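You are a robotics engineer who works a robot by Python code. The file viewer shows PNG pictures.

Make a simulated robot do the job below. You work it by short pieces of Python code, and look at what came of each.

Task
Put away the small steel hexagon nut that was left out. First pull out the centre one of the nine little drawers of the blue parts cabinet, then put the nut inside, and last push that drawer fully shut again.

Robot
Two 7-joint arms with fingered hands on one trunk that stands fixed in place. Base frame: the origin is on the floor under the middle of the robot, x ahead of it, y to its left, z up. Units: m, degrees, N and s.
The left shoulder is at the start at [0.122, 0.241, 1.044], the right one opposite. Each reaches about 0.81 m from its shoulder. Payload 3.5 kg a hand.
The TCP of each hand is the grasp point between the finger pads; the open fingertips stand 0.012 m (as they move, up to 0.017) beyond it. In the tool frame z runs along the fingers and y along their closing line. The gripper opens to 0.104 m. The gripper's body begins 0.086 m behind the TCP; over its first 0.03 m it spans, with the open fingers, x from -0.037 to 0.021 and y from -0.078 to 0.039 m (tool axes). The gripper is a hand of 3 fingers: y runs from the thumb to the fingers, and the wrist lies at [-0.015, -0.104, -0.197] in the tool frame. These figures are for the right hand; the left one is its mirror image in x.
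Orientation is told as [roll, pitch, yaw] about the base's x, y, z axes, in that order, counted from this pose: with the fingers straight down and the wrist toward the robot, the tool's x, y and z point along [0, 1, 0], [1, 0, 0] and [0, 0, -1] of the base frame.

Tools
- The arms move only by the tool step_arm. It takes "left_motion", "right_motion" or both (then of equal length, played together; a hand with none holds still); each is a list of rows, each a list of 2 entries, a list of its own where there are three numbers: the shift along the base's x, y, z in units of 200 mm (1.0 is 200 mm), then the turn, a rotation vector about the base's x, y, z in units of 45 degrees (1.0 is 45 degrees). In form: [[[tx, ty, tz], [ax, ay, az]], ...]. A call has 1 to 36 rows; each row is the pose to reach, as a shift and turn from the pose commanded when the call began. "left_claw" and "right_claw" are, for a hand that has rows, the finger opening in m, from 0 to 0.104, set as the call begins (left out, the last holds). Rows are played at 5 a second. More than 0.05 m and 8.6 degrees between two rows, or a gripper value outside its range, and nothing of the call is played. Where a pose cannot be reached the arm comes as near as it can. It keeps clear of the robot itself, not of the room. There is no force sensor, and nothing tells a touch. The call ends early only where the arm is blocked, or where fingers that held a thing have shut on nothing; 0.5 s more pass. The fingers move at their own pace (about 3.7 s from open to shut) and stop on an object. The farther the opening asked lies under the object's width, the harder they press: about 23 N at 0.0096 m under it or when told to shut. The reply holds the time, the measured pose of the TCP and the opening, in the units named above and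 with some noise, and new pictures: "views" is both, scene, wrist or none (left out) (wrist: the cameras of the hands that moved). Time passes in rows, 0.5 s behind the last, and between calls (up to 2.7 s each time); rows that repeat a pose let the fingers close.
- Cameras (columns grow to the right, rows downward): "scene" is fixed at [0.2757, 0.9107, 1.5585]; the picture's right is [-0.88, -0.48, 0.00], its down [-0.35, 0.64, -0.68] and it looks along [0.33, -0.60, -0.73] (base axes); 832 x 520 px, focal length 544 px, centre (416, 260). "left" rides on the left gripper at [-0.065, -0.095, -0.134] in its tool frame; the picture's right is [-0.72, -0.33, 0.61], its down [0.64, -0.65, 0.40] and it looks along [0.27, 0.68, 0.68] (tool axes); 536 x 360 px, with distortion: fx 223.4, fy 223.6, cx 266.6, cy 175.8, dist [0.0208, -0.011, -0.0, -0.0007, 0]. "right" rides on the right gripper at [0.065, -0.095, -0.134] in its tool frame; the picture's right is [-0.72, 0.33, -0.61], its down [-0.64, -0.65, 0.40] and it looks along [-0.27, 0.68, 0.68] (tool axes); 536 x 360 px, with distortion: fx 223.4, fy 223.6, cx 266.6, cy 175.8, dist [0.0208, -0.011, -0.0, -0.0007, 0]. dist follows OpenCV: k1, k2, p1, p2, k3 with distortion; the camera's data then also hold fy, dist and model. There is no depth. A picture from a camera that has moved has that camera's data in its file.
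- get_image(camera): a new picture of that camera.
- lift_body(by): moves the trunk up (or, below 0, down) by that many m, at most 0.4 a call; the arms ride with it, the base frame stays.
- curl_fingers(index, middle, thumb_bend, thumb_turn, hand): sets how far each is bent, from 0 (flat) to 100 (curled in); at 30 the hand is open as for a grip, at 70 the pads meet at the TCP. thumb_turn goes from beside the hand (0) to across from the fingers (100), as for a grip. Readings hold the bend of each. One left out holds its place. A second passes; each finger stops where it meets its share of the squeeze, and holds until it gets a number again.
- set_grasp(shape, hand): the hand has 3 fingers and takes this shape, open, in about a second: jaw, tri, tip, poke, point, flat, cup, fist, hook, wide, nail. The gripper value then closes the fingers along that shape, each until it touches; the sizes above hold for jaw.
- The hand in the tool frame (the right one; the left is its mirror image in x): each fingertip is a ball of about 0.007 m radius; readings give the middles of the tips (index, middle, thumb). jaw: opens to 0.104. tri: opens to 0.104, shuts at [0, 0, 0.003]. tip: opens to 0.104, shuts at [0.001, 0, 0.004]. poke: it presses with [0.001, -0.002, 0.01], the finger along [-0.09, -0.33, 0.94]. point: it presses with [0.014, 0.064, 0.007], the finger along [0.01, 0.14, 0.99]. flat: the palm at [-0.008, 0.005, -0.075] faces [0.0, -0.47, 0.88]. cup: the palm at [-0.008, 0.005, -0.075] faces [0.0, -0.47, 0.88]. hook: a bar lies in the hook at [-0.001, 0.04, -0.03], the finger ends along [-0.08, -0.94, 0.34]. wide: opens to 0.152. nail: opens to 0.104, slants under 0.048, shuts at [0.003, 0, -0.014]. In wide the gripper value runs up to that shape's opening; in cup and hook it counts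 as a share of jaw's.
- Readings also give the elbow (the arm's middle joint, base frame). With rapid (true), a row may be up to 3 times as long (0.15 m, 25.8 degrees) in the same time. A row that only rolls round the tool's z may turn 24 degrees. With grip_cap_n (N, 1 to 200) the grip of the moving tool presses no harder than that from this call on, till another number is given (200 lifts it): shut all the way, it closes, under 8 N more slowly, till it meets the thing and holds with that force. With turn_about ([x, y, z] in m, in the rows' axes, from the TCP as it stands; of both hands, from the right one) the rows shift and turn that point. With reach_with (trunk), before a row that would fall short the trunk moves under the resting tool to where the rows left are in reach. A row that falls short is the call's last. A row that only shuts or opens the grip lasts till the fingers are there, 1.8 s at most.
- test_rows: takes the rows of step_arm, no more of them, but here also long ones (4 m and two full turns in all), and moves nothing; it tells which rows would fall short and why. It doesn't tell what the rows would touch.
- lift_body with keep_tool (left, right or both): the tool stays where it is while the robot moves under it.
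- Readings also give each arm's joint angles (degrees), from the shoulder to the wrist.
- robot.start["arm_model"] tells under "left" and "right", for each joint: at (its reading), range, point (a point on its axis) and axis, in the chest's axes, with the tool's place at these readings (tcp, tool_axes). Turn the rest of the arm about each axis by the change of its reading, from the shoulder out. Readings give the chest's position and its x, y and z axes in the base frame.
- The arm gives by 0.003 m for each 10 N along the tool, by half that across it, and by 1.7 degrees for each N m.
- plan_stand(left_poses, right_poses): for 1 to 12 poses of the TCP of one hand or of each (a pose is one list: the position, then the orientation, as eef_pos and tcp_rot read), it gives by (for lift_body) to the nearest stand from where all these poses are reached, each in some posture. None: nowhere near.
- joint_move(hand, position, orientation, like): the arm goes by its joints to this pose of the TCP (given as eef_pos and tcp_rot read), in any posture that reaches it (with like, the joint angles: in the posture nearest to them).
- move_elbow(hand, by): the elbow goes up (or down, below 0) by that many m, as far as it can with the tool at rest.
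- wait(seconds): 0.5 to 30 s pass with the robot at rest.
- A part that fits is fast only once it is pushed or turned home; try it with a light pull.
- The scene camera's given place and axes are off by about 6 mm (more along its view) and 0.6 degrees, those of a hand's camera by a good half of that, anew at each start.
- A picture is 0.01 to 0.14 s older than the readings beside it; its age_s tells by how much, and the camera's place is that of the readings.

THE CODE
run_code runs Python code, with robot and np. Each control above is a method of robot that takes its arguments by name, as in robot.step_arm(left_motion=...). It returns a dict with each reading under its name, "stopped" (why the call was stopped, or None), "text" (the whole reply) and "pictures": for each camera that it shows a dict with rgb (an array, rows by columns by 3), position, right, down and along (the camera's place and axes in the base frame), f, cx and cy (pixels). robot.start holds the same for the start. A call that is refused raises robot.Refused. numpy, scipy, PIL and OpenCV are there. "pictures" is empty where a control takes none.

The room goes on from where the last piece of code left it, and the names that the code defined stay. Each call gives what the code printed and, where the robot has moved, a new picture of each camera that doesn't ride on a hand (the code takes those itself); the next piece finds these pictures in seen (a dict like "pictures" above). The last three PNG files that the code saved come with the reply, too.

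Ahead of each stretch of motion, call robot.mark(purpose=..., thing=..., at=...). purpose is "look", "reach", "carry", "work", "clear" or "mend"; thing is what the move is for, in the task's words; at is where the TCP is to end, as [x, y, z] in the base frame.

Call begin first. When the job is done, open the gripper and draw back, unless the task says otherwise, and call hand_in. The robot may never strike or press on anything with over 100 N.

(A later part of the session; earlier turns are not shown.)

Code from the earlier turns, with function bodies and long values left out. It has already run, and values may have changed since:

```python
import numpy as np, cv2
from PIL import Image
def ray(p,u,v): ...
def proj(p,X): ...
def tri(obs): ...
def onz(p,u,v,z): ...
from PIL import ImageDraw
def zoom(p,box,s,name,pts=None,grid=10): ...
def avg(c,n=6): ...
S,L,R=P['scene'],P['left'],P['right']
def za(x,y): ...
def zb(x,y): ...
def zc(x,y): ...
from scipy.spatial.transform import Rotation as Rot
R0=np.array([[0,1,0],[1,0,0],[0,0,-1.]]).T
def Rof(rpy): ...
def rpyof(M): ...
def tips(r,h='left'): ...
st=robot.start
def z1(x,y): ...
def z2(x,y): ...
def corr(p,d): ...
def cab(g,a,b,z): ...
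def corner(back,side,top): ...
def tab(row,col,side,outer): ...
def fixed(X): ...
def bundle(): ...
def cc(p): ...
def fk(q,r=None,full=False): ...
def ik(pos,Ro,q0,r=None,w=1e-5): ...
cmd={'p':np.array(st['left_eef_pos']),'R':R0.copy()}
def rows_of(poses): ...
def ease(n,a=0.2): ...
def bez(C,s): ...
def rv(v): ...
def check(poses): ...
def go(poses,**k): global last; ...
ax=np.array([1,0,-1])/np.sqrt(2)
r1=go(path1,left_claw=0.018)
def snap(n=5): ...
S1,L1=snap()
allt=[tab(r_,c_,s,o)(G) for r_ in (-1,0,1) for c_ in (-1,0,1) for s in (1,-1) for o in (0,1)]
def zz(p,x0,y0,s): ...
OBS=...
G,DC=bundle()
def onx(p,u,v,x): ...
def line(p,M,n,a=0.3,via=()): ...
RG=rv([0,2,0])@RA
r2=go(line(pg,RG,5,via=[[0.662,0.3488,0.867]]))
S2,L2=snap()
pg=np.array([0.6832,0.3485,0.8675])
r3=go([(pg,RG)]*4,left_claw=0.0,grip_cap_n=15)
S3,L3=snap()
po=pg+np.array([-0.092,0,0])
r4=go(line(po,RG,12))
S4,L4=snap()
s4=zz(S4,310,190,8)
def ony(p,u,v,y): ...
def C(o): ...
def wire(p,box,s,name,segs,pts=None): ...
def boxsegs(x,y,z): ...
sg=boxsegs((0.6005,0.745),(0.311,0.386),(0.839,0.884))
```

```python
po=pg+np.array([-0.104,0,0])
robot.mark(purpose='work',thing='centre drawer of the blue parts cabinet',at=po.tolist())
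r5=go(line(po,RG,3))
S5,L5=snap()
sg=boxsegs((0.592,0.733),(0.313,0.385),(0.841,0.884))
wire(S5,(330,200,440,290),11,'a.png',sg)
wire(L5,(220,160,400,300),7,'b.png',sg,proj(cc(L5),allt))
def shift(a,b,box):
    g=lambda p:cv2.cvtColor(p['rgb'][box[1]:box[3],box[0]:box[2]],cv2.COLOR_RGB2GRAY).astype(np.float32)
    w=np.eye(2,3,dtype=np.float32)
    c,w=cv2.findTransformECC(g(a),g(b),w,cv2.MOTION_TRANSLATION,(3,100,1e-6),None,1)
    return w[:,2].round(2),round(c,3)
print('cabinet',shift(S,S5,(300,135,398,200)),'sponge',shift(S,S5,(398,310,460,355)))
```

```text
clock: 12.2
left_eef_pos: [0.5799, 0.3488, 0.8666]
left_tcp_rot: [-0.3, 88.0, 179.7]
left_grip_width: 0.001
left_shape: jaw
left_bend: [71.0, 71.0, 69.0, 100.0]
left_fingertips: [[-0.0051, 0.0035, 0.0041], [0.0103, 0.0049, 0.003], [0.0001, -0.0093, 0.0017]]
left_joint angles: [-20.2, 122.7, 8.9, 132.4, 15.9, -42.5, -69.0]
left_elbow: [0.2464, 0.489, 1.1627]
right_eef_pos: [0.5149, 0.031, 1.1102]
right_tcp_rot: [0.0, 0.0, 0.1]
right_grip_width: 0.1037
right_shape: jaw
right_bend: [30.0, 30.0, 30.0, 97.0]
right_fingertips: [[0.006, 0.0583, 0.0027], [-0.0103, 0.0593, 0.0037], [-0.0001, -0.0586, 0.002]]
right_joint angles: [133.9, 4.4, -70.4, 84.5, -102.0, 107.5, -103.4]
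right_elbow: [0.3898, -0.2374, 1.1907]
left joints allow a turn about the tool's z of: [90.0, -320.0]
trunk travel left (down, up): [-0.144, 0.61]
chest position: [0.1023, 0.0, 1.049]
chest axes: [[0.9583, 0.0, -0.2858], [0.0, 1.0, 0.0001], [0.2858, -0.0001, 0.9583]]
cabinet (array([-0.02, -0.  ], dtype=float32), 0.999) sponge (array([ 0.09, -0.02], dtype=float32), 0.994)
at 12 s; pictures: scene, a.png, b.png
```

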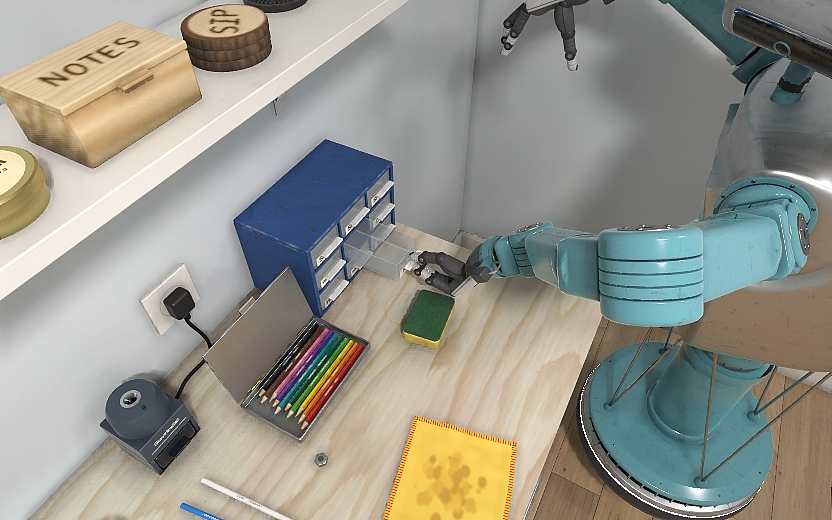

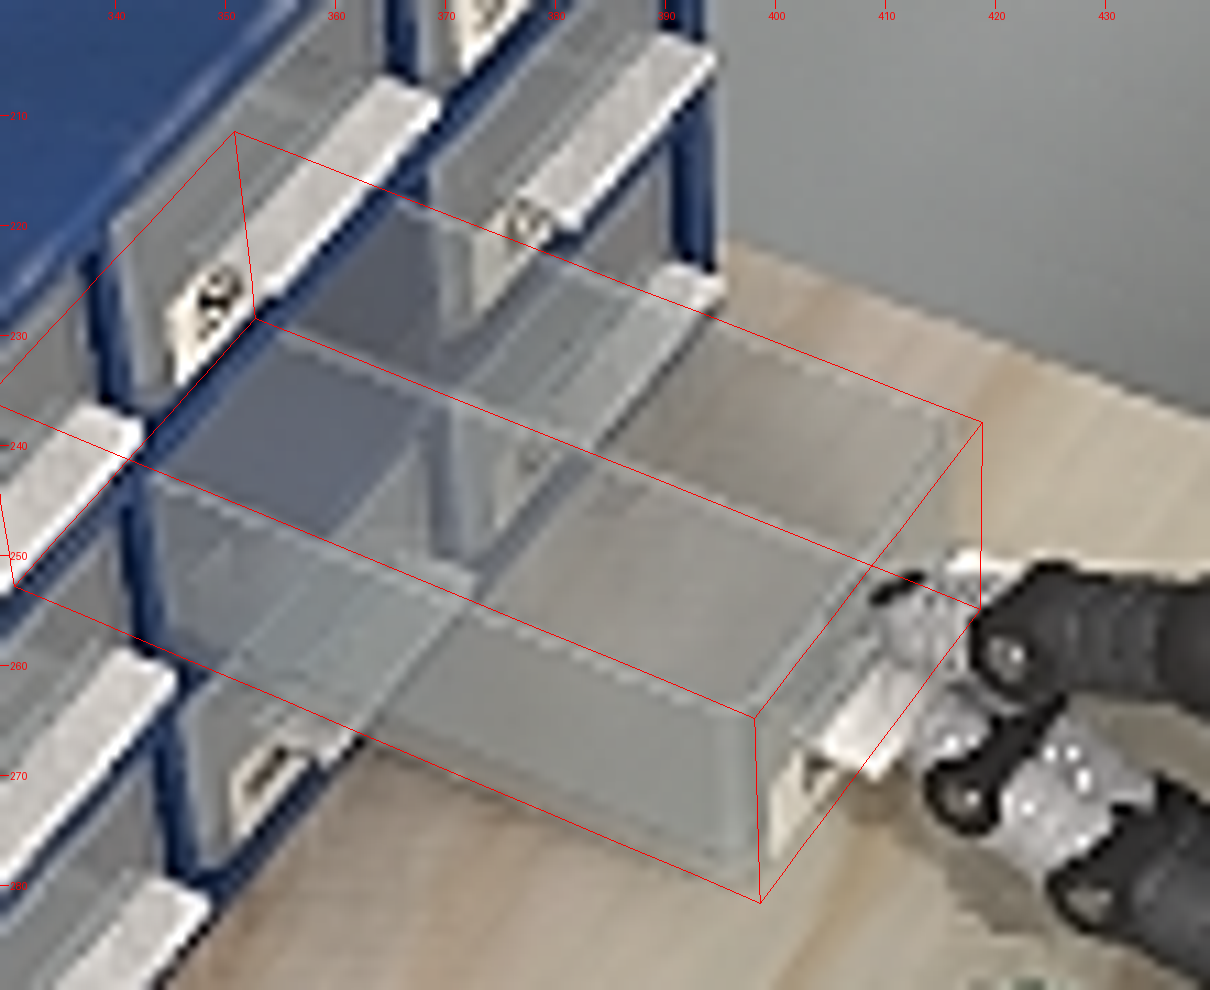

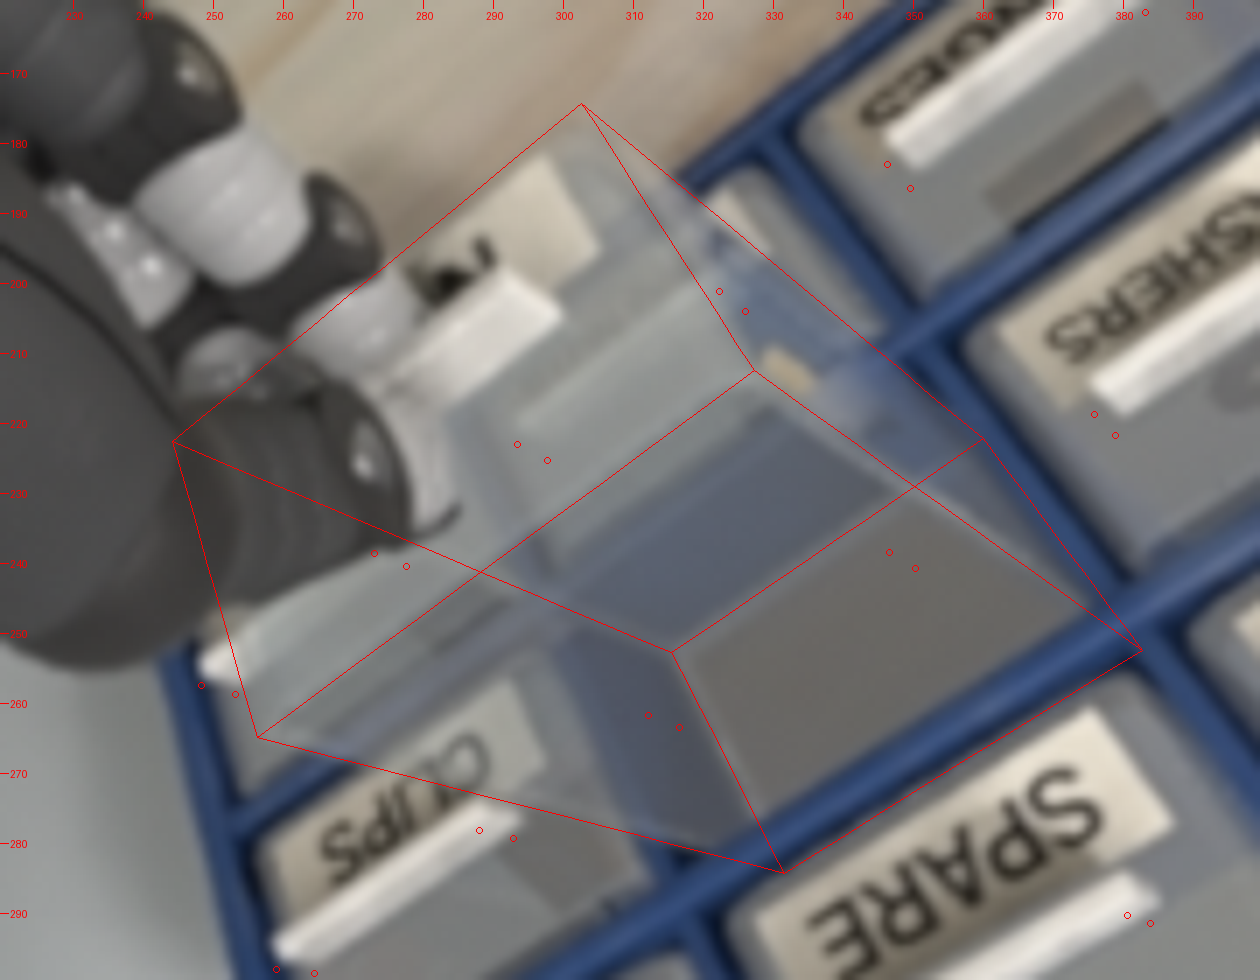

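```python
for r,p in [(st,L),(r1,L1),(r2,L2),(r3,L3),(r4,L4),(r5,L5)]:
    M=Rof(r['left_tcp_rot']);Cm=np.stack([p['right'],p['down'],p['along']],1)
    if r is st: Cref=M.T@Cm
    print((M.T@(p['position']-np.array(r['left_eef_pos']))).round(4),np.degrees(Rot.from_matrix(Cref.T@M.T@Cm).as_rotvec()).round(2))
for i in range(3):
    q=robot.get_image(camera='left');p=q['pictures']['left'];print(p['position'],p['along'],p['right'])
print(q.keys())
# top view of the nut
def topview(p,c,z,half,n,name=None):
    # up = +x, left = +y
    a=np.linspace(half,-half,n);X,Y=np.meshgrid(c[0]+a,c[1]+a,indexing='ij')
    uv=proj(cc(p),np.stack([X.ravel(),Y.ravel(),np.full(X.size,z)],1)).reshape(n,n,2).astype(np.float32)
    im=cv2.remap(p['rgb'],uv[...,0],uv[...,1],cv2.INTER_CUBIC)
    if name: Image.fromarray(im).save(name)
    return im
Sx=avg('scene',12);Sx['cam']='scene'
nut=onz(cc(S),320.5,458.3,0.787);print(nut)
topview(Sx,nut,0.787,0.02,800,'a.png');topview(Sx,nut,0.783,0.15,900,'b.png')
```

```text
[-0.0651 -0.0957 -0.1328] [ 0. -0. -0.]
[-0.0652 -0.0936 -0.1339] [-0.09 -0.31  0.06]
[-0.0636 -0.0948 -0.1341] [-0.1  -0.09 -0.16]
[-0.0626 -0.093  -0.1341] [ 0.03 -0.07 -0.13]
[-0.0646 -0.0942 -0.1348] [-0.04 -0.17 -0.14]
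[-0.0632 -0.0946 -0.1355] [ 0.02 -0.06 -0.27]
[0.4478 0.412  0.9659] [ 0.6552 -0.267  -0.7067] [0.622  0.7216 0.3041]
[0.4478 0.412  0.9659] [ 0.6552 -0.267  -0.7067] [0.622  0.7216 0.3041]
[0.4478 0.412  0.9659] [ 0.6552 -0.267  -0.7067] [0.622  0.7216 0.3041]
dict_keys(['stopped', 'text', 'taken', 'pictures'])
[0.54792315 0.6879726  0.787     ]
at 12 s; pictures: a.png, b.png
```

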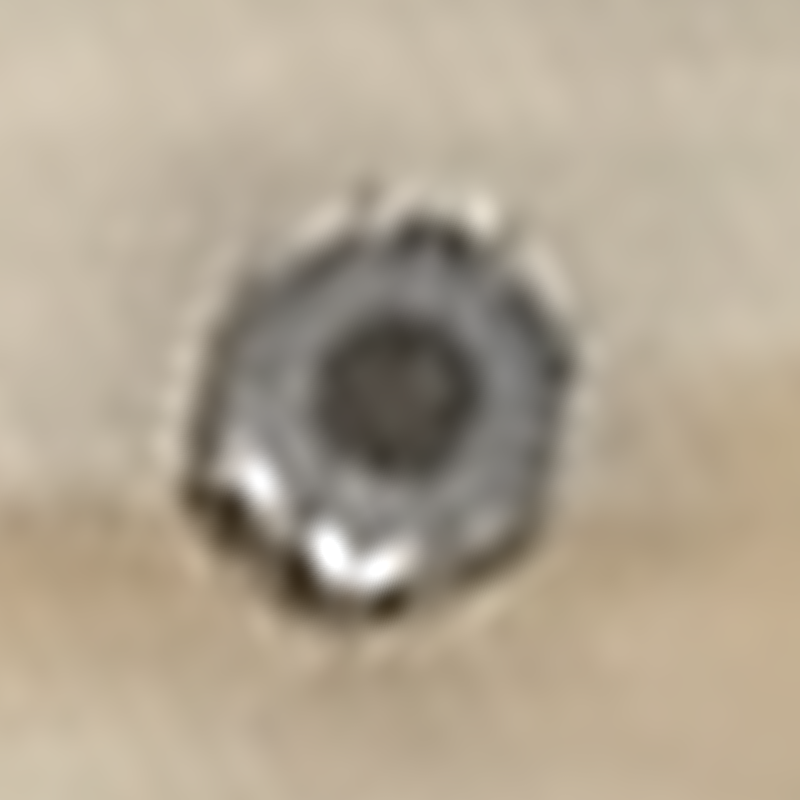

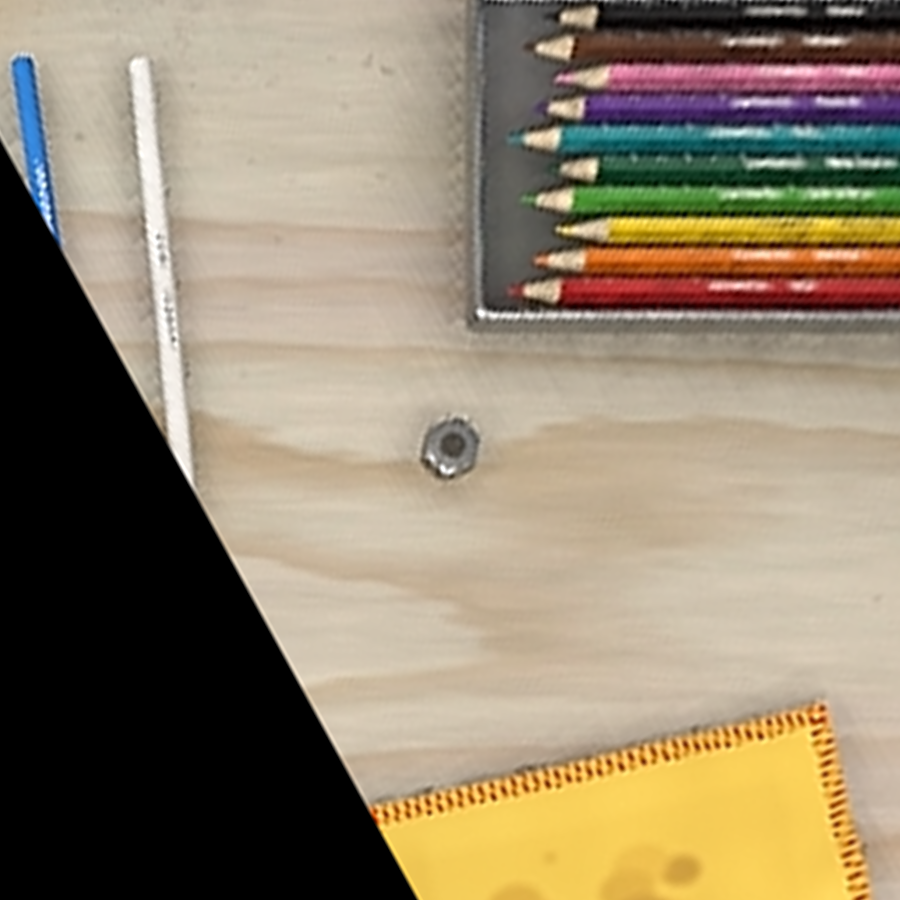

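```python
Cs=[];
for r,p in [(st,L),(r1,L1),(r2,L2),(r3,L3),(r4,L4),(r5,L5)]:
    Cs.append(Rof(r['left_tcp_rot']).T@np.stack([p['right'],p['down'],p['along']],1))
CM=Rot.from_matrix(np.array(Cs)).mean().as_matrix();CP=np.array([-0.065,-0.095,-0.134])
print(CM.round(3))
def fixcam(p,r):
    M=Rof(r['left_tcp_rot']);p['position']=np.array(r['left_eef_pos'])+M@CP
    p['right'],p['down'],p['along']=(M@CM).T
for r,p in [(st,L),(r1,L1),(r2,L2),(r3,L3),(r4,L4),(r5,L5)]: fixcam(p,r)
def snap(n=5):
    a=avg('scene',n);a['cam']='scene';b=avg('left',n);b['cam']='left';fixcam(b,last);return a,b
l5=zz(L5,220,160,7);l4=zz(L4,220,160,7);l2=zz(L2,200,130,7);l3=zz(L3,200,130,7)
for f,o in [(tab(0,1,-1,0),l5(1124,417)),(tab(-1,1,-1,0),l5(918,171)),(tab(1,0,1,0),l5(1162,902)),(tab(0,-1,1,0),l5(523,820)),(tab(0,-1,-1,0),l5(318,964)),
 (tab(0,1,-1,0),l4(1098,393)),(tab(-1,1,-1,0),l4(888,143)),(tab(1,0,1,0),l4(1131,890)),(tab(0,-1,1,0),l4(481,817)),(tab(0,-1,-1,0),l4(276,956)),
 (tab(0,1,-1,0),l2(971,344)),(tab(1,0,1,0),l2(968,1004)),(tab(0,0,1,0),l2(712,543)),(tab(0,1,-1,0),l3(966,327)),(tab(1,0,1,0),l3(961,989))]:
    OBS.append((f,o,0.6))
G,DC=bundle()
nut=onz(cc(S),320.5,458.3,G['zt']+0.008);print('nut',nut)
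def Mu(s): return rv([0,0,20*s])@rv([0,2*(1-s),0])@rv(ax*180*(1-s))@R0
mid=np.array([0.535,0.43,0.93])
e=ease(10,0.25)
pathA=[(cmd['p'].copy(),RG)]+[(bez([cmd['p'],cmd['p']+[-0.045,0,0],[0.535,0.37,0.90],mid],s),Mu(0.27*max(0,(s-0.2)/0.8)**1.15)) for s in e]
check(pathA)
pn=np.array([nut[0],nut[1],G['zt']+0.03])
pathB=[(bez([mid,[0.535,0.56,0.94],pn+[0,0,0.09],pn],s),Mu(0.27+0.73*u)) for s,u in zip(ease(21,0.2),np.r_[ease(20,0.1),1])]
check(pathA+pathB)
q=np.array(r5['left_joint angles'])
for p,M in (pathA+pathB)[1::2]:
    q,e=ik(p,M,q);print(p.round(3),q.round(0),round(e,4),fk(q,full=True)[2][[3,5]].round(3).tolist(),(p+M@CP).round(3))
print(robot.test_rows(left_motion=rows_of(pathA+pathB))['text'])
```

```text
[[-0.72   0.64   0.268]
 [-0.327 -0.653  0.683]
 [ 0.613  0.404  0.679]]
x0 0.6968 +- 0.0013
yc 0.3503 +- 0.0004
yaw 0.0033 +- 0.003
zt 0.7822 +- 0.0014
W 0.2581 +- 0.001
D 0.1473 +- 0.0014
H 0.1678 +- 0.0012
ztab 0.8714 +- 0.0009
rp 0.0538 +- 0.0003
cp 0.0823 +- 0.0003
tw 0.047 +- 0.0003
tout 0.0159 +- 0.0009
tin 0.0055 +- 0.0009
[[ 0.0022 -0.0009  0.0071 -0.006   0.0028 -0.0034]
 [ 0.0022 -0.0012 -0.0032 -0.0098 -0.0031 -0.003 ]
 [-0.0004 -0.0025 -0.0029  0.003  -0.0003  0.0043]] rms 0.7529653821131876 max 4.541494828686345 99
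[[0.7559 0.2356 0.9511]
 [0.7213 0.434  0.951 ]
 [0.462  0.5636 0.7873]
 [0.3107 0.5295 0.7862]
 [0.3318 0.6057 0.7852]
 [0.5892 0.4882 0.7912]
 [0.5886 0.6809 0.791 ]
 [0.7019 0.6797 0.7904]]
nut [0.54675836 0.68831648 0.79017265]
n 11 max step 0.0213 9.4
n 32 max step 0.0226 9.4
[0.576 0.349 0.868] [-20. 122.   8. 133.  16. -43. -69.] 0.0 [[0.242, 0.493, 1.16], [0.382, 0.333, 0.979]] [0.445 0.414 0.967]
[0.555 0.352 0.872] [-14. 120.   3. 137.  15. -44. -70.] 0.0 [[0.222, 0.502, 1.16], [0.361, 0.335, 0.984]] [0.423 0.416 0.971]
[0.54  0.367 0.888] [ -8. 116.   3. 140.  24. -50. -62.] 0.0 [[0.204, 0.51, 1.156], [0.352, 0.329, 1.003]] [0.396 0.417 0.975]
[0.535 0.394 0.909] [ -0. 114.   3. 140.  36. -52. -56.] 0.0 [[0.184, 0.516, 1.155], [0.358, 0.335, 1.032]] [0.38  0.424 0.987]
[0.535 0.425 0.928] [  8. 112.   1. 136.  46. -53. -52.] 0.0 [[0.166, 0.52, 1.153], [0.369, 0.352, 1.059]] [0.374 0.435 0.999]
[0.535 0.433 0.93 ] [  9. 111.   1. 135.  48. -54. -51.] 0.0 [[0.164, 0.521, 1.151], [0.373, 0.356, 1.064]] [0.373 0.437 1.001]
[0.535 0.455 0.931] [ 10. 110.   3. 130.  53. -55. -44.] 0.0 [[0.162, 0.524, 1.143], [0.385, 0.37, 1.074]] [0.373 0.44  1.   ]
[0.536 0.497 0.931] [ 15. 106.   1. 123.  60. -56. -41.] 0.0 [[0.152, 0.531, 1.125], [0.401, 0.408, 1.085]] [0.378 0.459 1.   ]
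[0.537 0.54  0.926] [ 17. 102.  -0. 114.  65. -57. -39.] 0.0 [[0.149, 0.535, 1.108], [0.416, 0.452, 1.092]] [0.387 0.482 0.999]
[0.539 0.581 0.918] [ 14. 101.   3. 103.  71. -55. -34.] 0.0 [[0.152, 0.537, 1.1], [0.429, 0.498, 1.094]] [0.4   0.505 0.996]
[0.541 0.616 0.905] [  6. 102.   8.  93.  78. -51. -29.] 0.0 [[0.161, 0.535, 1.104], [0.44, 0.543, 1.091]] [0.416 0.527 0.992]
[0.543 0.646 0.888] [ -4. 104.  12.  82.  88. -47. -24.] 0.0 [[0.174, 0.532, 1.107], [0.448, 0.585, 1.081]] [0.434 0.548 0.986]
[0.545 0.669 0.866] [-15. 105.  17.  72.  99. -42. -20.] 0.0 [[0.19, 0.529, 1.105], [0.451, 0.621, 1.064]] [0.451 0.568 0.976]
[0.546 0.684 0.841] [-26. 106.  21.  63. 111. -39. -16.] 0.0 [[0.204, 0.527, 1.097], [0.45, 0.649, 1.04]] [0.467 0.584 0.963]
[0.547 0.688 0.82 ] [-33. 106.  24.  58. 119. -36. -10.] 0.0 [[0.211, 0.527, 1.087], [0.444, 0.665, 1.017]] [0.478 0.593 0.952]
[0.547 0.688 0.812] [-35. 106.  24.  58. 121. -35. -10.] 0.0 [[0.213, 0.527, 1.084], [0.443, 0.667, 1.009]] [0.48  0.595 0.946]
left hand would fall short: row 29, 30, 31, 32 (row 29: joint 1, 7 at its end (1 is at the shoulder); short by 0.002 m and 29.0 degrees; another posture of the arm reaches the last pose; with reach_with the robot looks for a place from which the rows are in reach)
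left fingertips at the last pose, as now bent (base frame): [[0.553, 0.684, 0.808], [0.548, 0.7, 0.809], [0.538, 0.685, 0.81]]
at 12 s; pictures: scene
```

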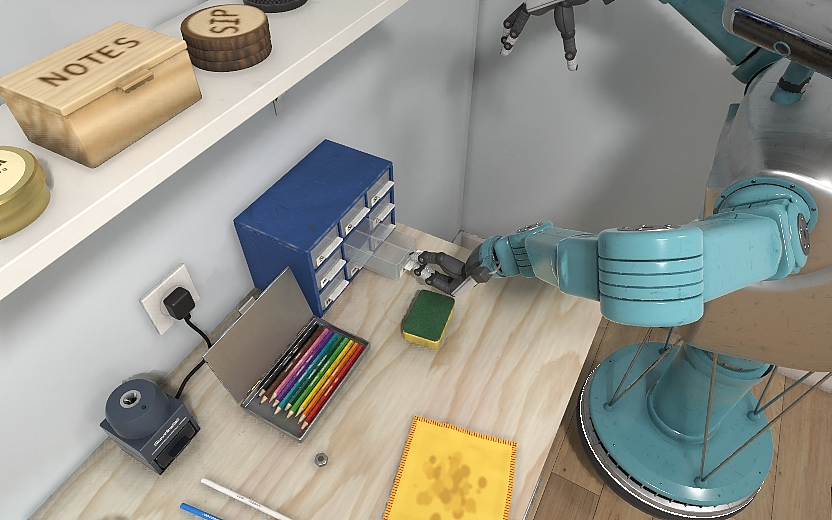

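```python
def rows_of(poses):
    out=[];prev=np.zeros(3)
    for p,M in poses:
        v=Rot.from_matrix(M@cmd['R'].T).as_rotvec();n=np.linalg.norm(v)
        if n>1e-6:
            v2=v*(n-2*np.pi)/n
            if np.linalg.norm(v2-prev)<np.linalg.norm(v-prev): v=v2
        prev=v
        out.append([list(map(float,(np.array(p)-cmd['p'])/0.2)),list(map(float,np.degrees(v)/45))])
    return out
e=ease(10,0.25)
pathA=[(cmd['p'].copy(),RG)]+[(bez([cmd['p'],cmd['p']+[-0.045,0,0],[0.535,0.37,0.90],mid],s),Mu(0.24*max(0,(s-0.2)/0.8)**1.1)) for s in e]
pn=np.array([0.547,0.688,0.781+0.03])
pathB=[(bez([mid,[0.535,0.56,0.94],pn+[0,0,0.09],pn],s),Mu(0.24+0.76*u)) for s,u in zip(ease(21,0.2),np.r_[ease(20,0.1),1])]
check(pathA+pathB)
print(robot.test_rows(left_motion=rows_of(pathA+pathB+[(pn-[0,0,0.04],Mu(1))]))['text'])
```

```text
n 32 max step 0.0226 8.23
every row is in reach
left fingertips at the last pose, as now bent (base frame): [[0.553, 0.684, 0.766], [0.548, 0.699, 0.767], [0.538, 0.685, 0.768]]
at 12 s; pictures: scene
```

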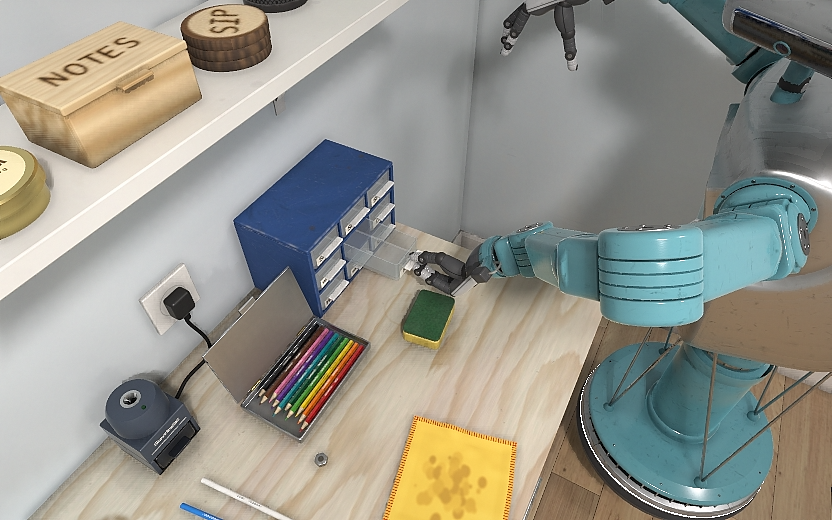

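```python
def brief(r):
    print({k:r[k] for k in r if k.startswith('left_') or k in('clock','stopped','chest position')})
def go(poses,**k):
    global last
    r=robot.step_arm(left_motion=rows_of(poses),**k)
    if r['stopped'] is None: cmd['p'],cmd['R']=np.array(poses[-1][0],float),poses[-1][1]
    else: print('STOPPED',r['stopped'])
    last=r;print('\n'.join(l for l in r['text'].split('\n') if not l.startswith(('right_','trunk','chest a'))));return r
robot.mark(purpose='clear',thing='centre drawer of the blue parts cabinet',at=mid.tolist())
r6=go([pathA[0]]+pathA,left_claw=0.03)
assert r6['stopped'] is None
S6,L6=snap(3)
wire(S6,(330,200,440,290),9,'c.png',sg)
robot.mark(purpose='reach',thing='small steel hexagon nut',at=[0.547,0.688,0.778])
r7=robot.set_grasp(shape='nail',hand='left');brief(r7)
r8=go(pathB,left_claw=0.028)
S8,L8=snap()
zoom(L8,(0,0,536,360),3,'a.png',proj(cc(L8),list(tips(r8))+[[0.547,0.688,0.789]]),grid=20)
zoom(S8,(270,380,400,500),9,'b.png',proj(cc(S8),tips(r8)))
print(tips(r8))
```

```text
clock: 16.2
left_eef_pos: [0.5341, 0.4303, 0.9299]
left_tcp_rot: [71.9, 60.5, -71.6]
left_grip_width: 0.0287
left_shape: jaw
left_bend: [59.0, 59.0, 60.0, 100.0]
left_fingertips: [[-0.0058, 0.0227, 0.0041], [0.0109, 0.022, 0.0041], [-0.0003, -0.0231, 0.002]]
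left_joint angles: [12.3, 111.9, -3.6, 136.0, 45.4, -51.3, -56.3]
left_elbow: [0.1578, 0.523, 1.1521]
left joints allow a turn about the tool's z of: [110.0, -360.0]
chest position: [0.1023, -0.0006, 1.0502]
{'stopped': None, 'clock': 17.1, 'left_eef_pos': [0.5341, 0.4304, 0.93], 'left_tcp_rot': [71.9, 60.5, -71.6], 'left_grip_width': 0.0915, 'left_shape': 'nail', 'left_bend': [31.0, 91.0, 35.0, 98.0], 'left_fingertips': [[0.0, 0.0576, 0.0022], [0.0087, -0.003, -0.045], [-0.0002, -0.0578, 0.0029]], 'left_joint angles': [12.3, 111.9, -3.6, 136.0, 45.4, -51.3, -56.4], 'left_elbow': [0.1578, 0.523, 1.1521], 'chest position': [0.1023, -0.0006, 1.0502]}
clock: 22.1
left_eef_pos: [0.5463, 0.6876, 0.8088]
left_tcp_rot: [-0.1, -0.2, 19.9]
left_grip_width: 0.0281
left_shape: nail
left_bend: [71.0, 93.0, 50.0, 100.0]
left_fingertips: [[-0.0025, 0.0218, -0.0142], [0.0087, -0.0042, -0.0474], [-0.0011, -0.022, -0.0148]]
left_joint angles: [-35.3, 105.9, 24.5, 58.3, 120.3, -34.9, -9.3]
left_elbow: [0.211, 0.5258, 1.0805]
left joints allow a turn about the tool's z of: [30.0, -100.0]
chest position: [0.1022, -0.0006, 1.0502]
[[0.56759405 0.69267594 0.82308035]
 [0.53920583 0.6943724  0.85616979]
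 [0.52593083 0.67908408 0.82352501]]
at 22 s; pictures: scene, c.png, a.png, b.png
```

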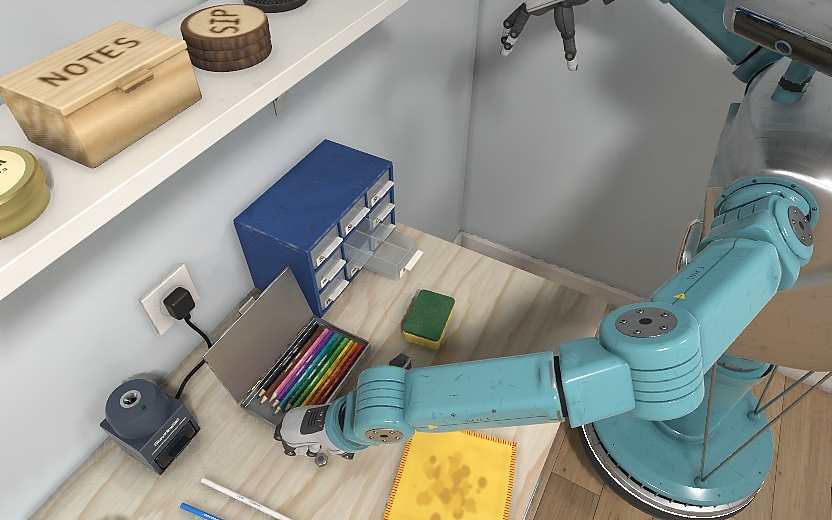

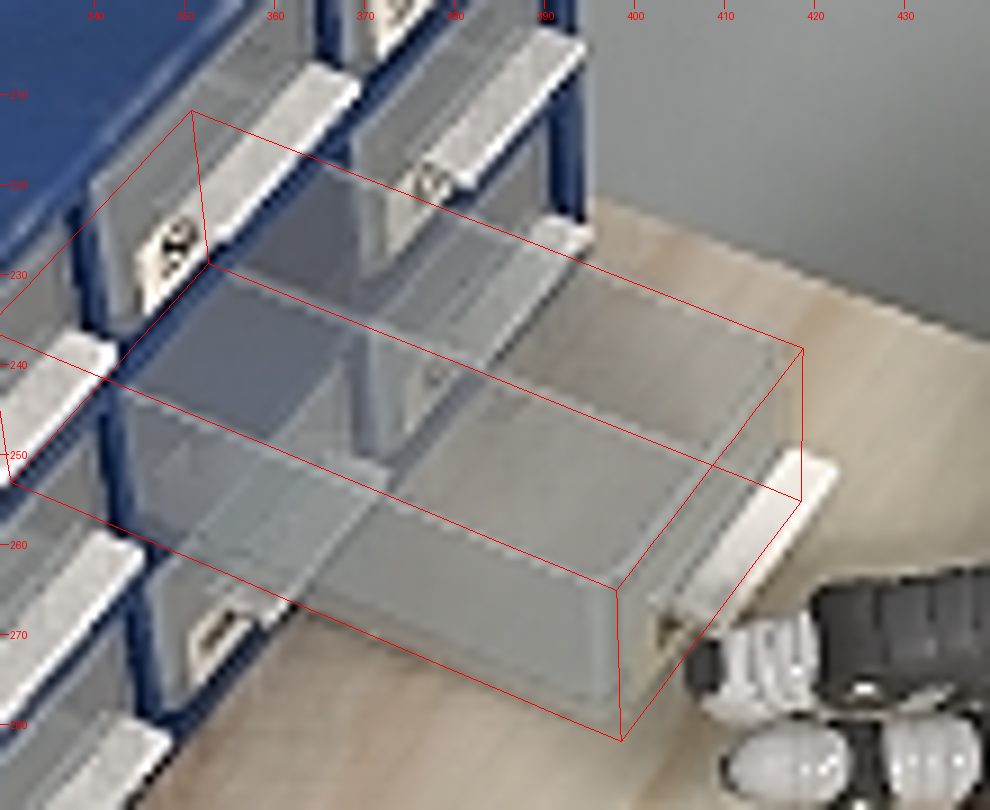

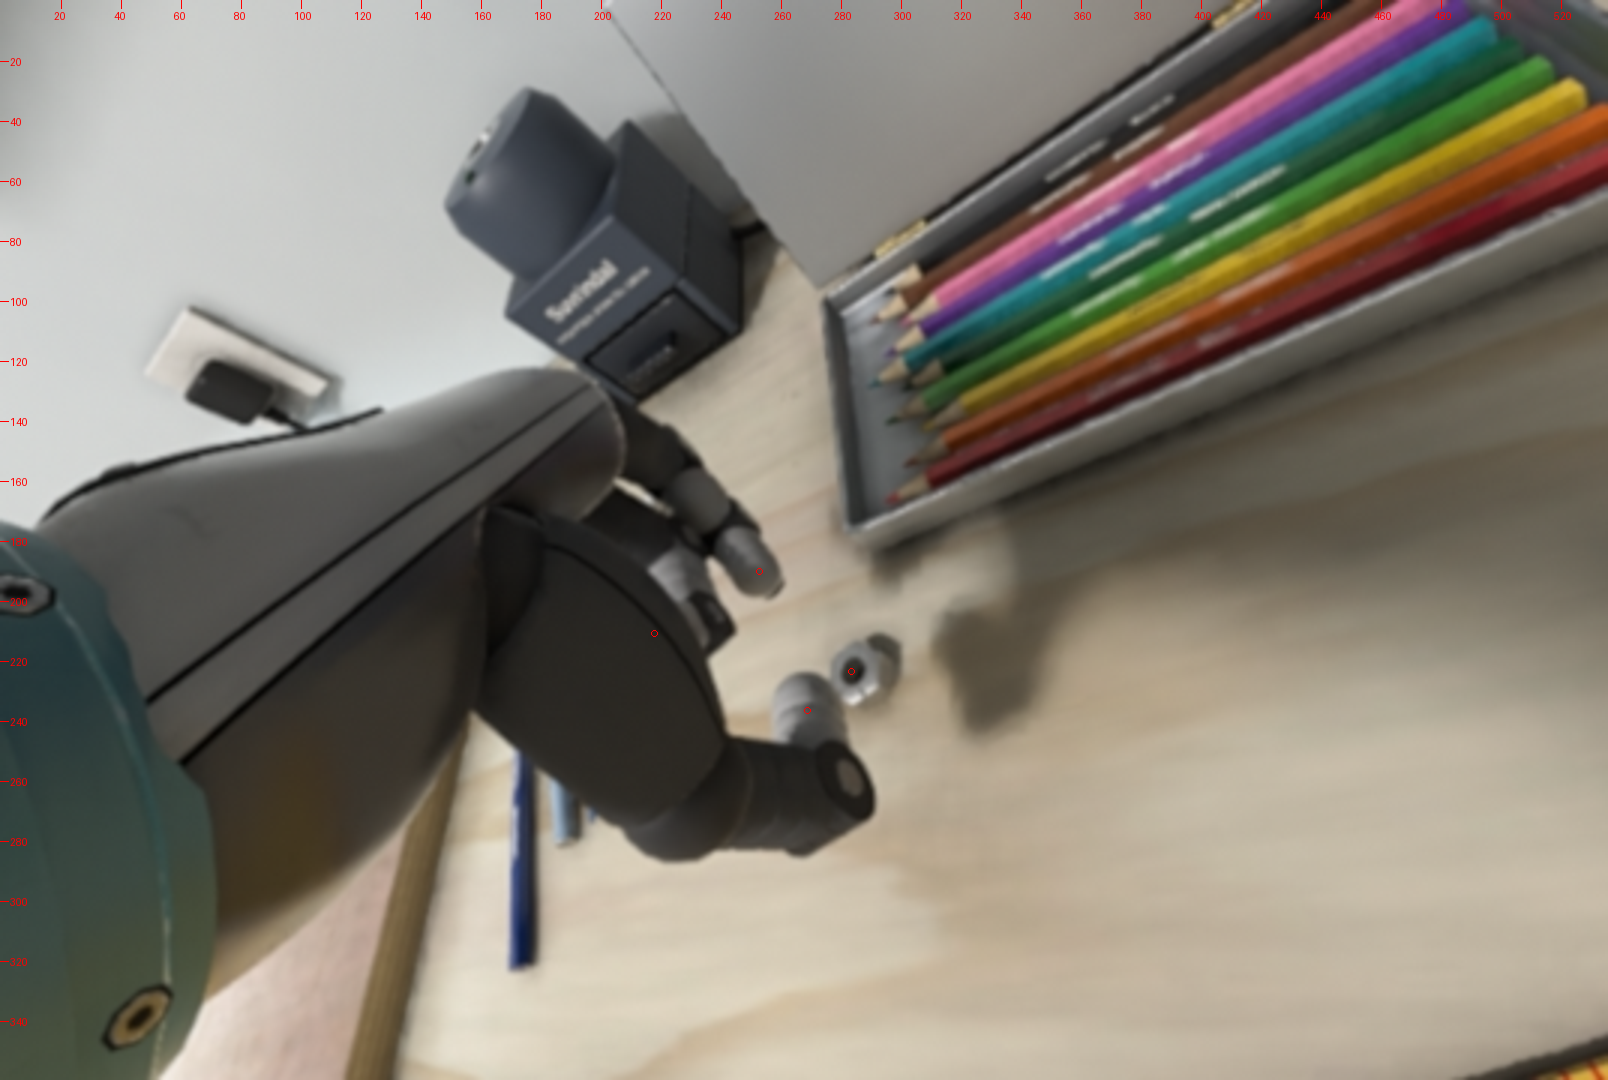

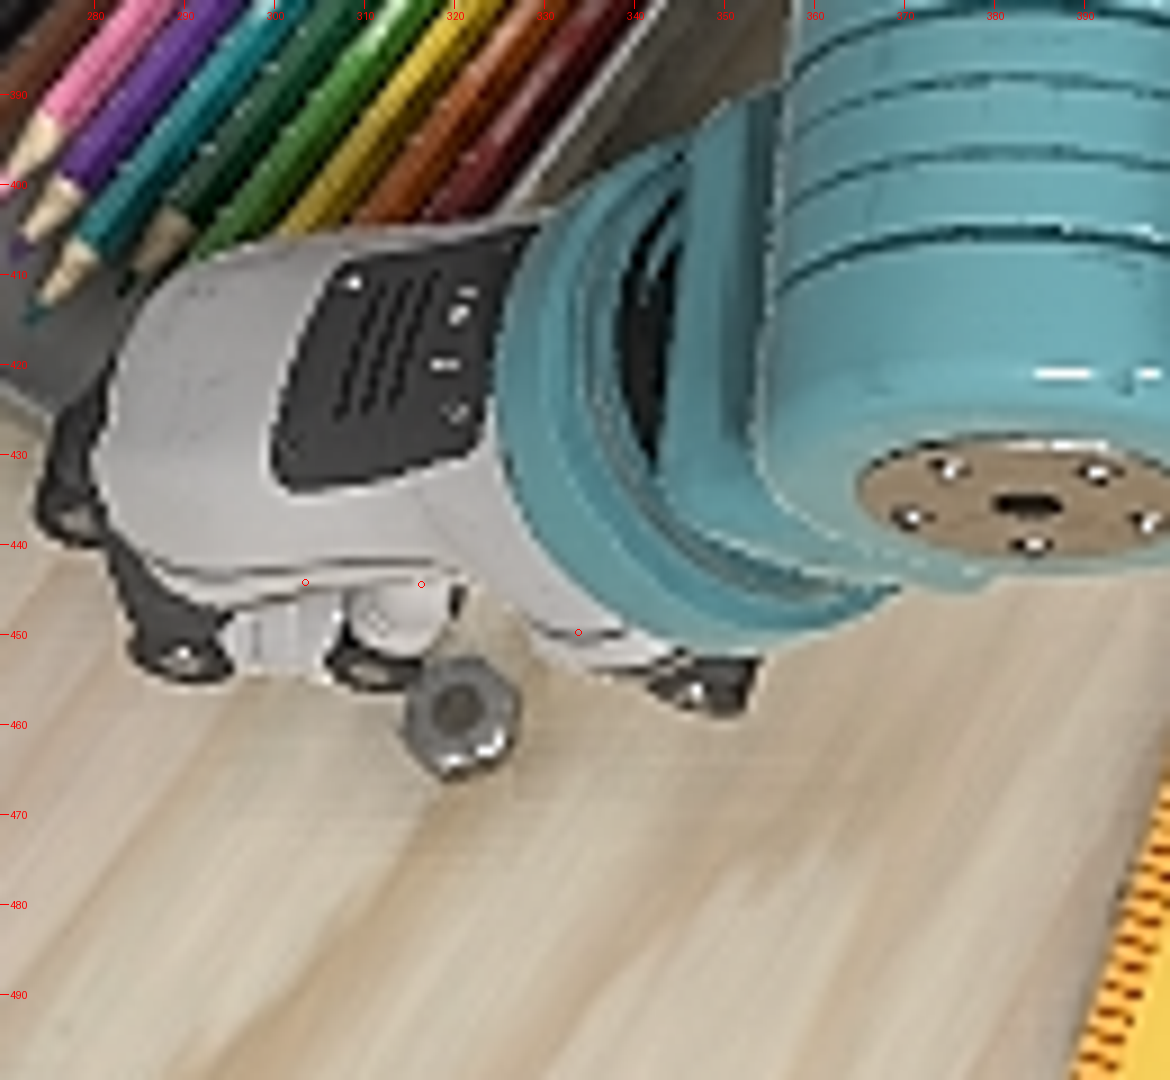

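```python
zoom(L8,(240,175,320,255),14,'a.png',proj(cc(L8),tips(r8)),grid=5)
topview(L8,[0.547,0.688],0.789,0.02,800,'b.png')
g=cv2.cvtColor(L8['rgb'],cv2.COLOR_RGB2GRAY).astype(float)
sub=g[217:230,279:289];w=np.clip(100-sub,0,None);vv,uu=np.mgrid[217:230,279:289]
u8,v8=(w*uu).sum()/w.sum(),(w*vv).sum()/w.sum();print(u8,v8)
print(tri([(cc(L8),u8,v8),(cc(S),320.5,458.3)]))
print('tin corner',tri([C((L8,283,178)),C(z1(522,760))]), 'red tip',tri([C((L8,296,166)),C(z1(520,724))]))
def tool(X,r): return Rof(r['left_tcp_rot']).T@(X-np.array(r['left_eef_pos']))
def ontool(p,r,u,v,x):
    o,d=ray(cc(p),u,v);M=Rof(r['left_tcp_rot']);o=tool(o,r);d=M.T@d;return (o+d*(x-o[0])/d[0]).round(4)
print('thumb IP',ontool(L8,r8,282.7,258.5,-0.010))
print('index DIP',ontool(L8,r8,246,171,-0.010),'PIP',ontool(L8,r8,226,148,-0.012))
s8=zz(S8,270,380,9)
print('thumb IP s',ontool(S8,r8,*s8(692,690)[1:],0.008),'index PIP s',ontool(S8,r8,*s8(75,522)[1:],0.003),'mid PIP',ontool(S8,r8,*s8(180,660)[1:],0.022))
```

```text
284.0959279561472 223.40759592795615
(array([0.54732509, 0.68778248, 0.78820339]), [0.0001, 0.0001])
tin corner (array([0.58804457, 0.68074081, 0.79320741]), [0.0001, 0.0001]) red tip (array([0.59908942, 0.66838384, 0.78766837]), [0.0004, 0.0004])
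thumb IP [-0.01   -0.0452 -0.0247]
index DIP [-0.01    0.0302 -0.0265] PIP [-0.012   0.0427 -0.0463]
thumb IP s [ 0.008  -0.0428 -0.0224] index PIP s [ 0.003   0.0527 -0.0367] mid PIP [ 0.022   0.0298 -0.039 ]
at 22 s; pictures: a.png, b.png
```

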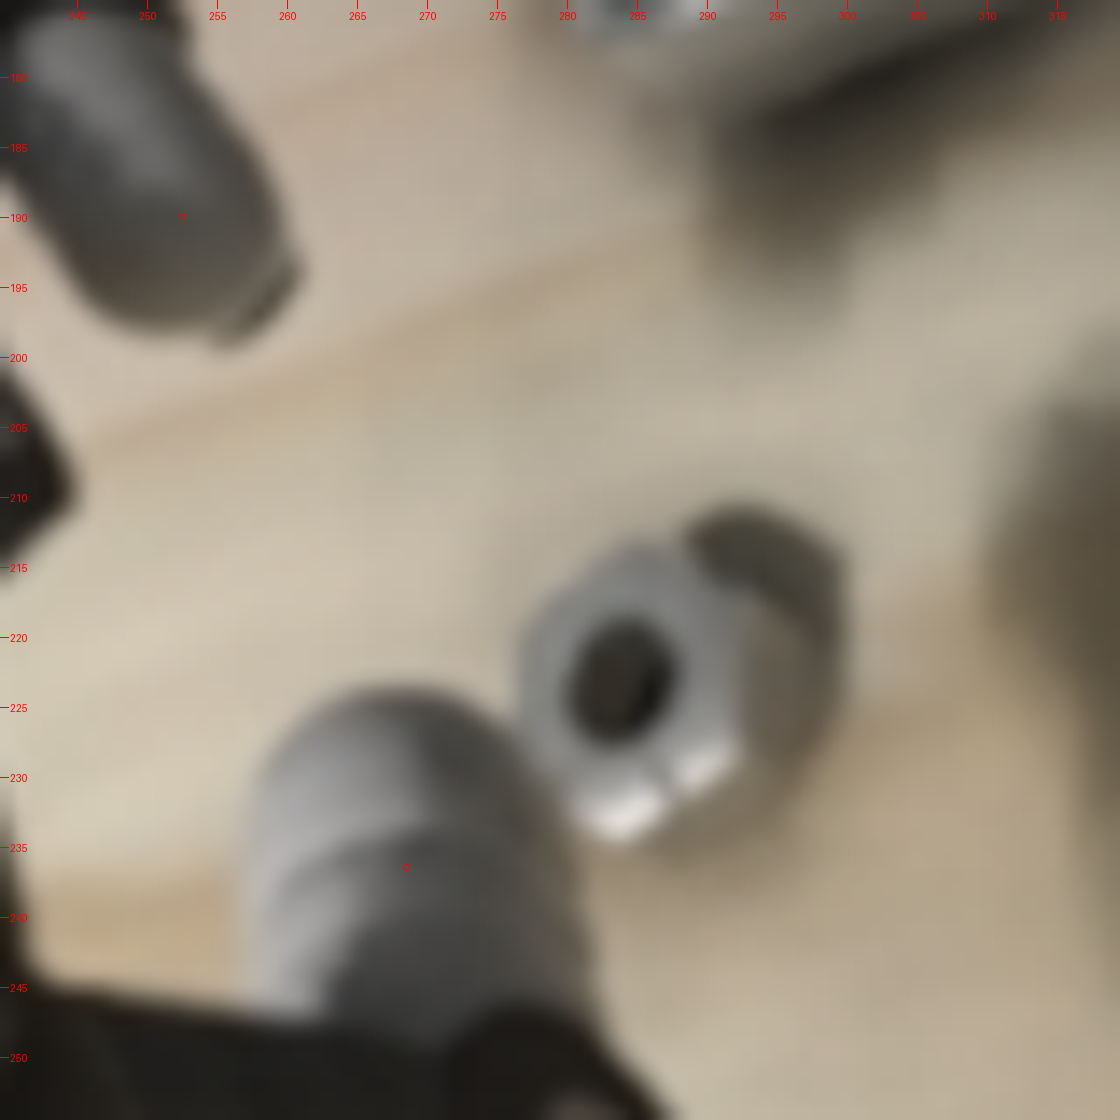

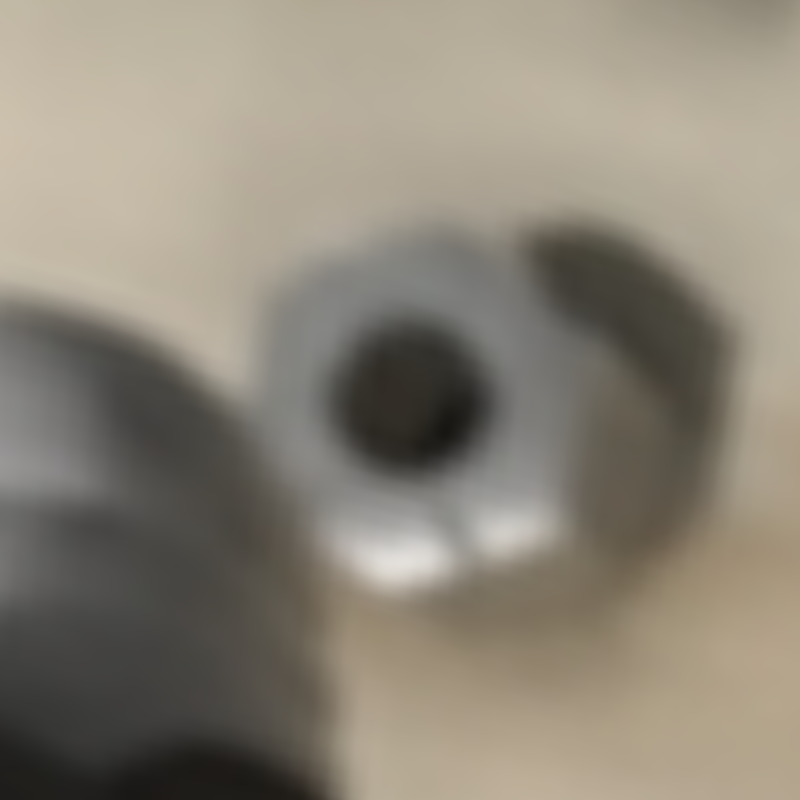

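```python
RN=Rof([0,0,20])
pk=np.array([0.547,0.690,0.7740])
robot.mark(purpose='reach',thing='small steel hexagon nut',at=pk.tolist())
r9=go([(cmd['p']+(pk-cmd['p'])*s,RN) for s in (0.2,0.48,0.72,0.88,0.96,1)])
S9,L9=snap()
zoom(L9,(200,150,320,290),8,'a.png',proj(cc(L9),list(tips(r9))+[[0.5473,0.6878,0.7882]]))
zoom(S9,(270,400,400,500),9,'b.png',proj(cc(S9),tips(r9)))
print(tips(r9))
```

```text
clock: 23.6
left_eef_pos: [0.5461, 0.6903, 0.7729]
left_tcp_rot: [-0.1, -0.2, 19.9]
left_grip_width: 0.0281
left_shape: nail
left_bend: [71.0, 93.0, 50.0, 100.0]
left_fingertips: [[-0.0025, 0.0218, -0.0142], [0.0087, -0.0042, -0.0474], [-0.0011, -0.022, -0.0148]]
left_joint angles: [-47.0, 107.1, 29.2, 55.1, 128.0, -30.2, -14.7]
left_elbow: [0.2246, 0.5262, 1.0697]
left joints allow a turn about the tool's z of: [20.0, 0.0]
chest position: [0.1023, -0.0006, 1.0502]
[[0.56739405 0.69537594 0.78718035]
 [0.53900583 0.6970724  0.82026979]
 [0.52573083 0.68178408 0.78762501]]
at 24 s; pictures: scene, a.png, b.png
```

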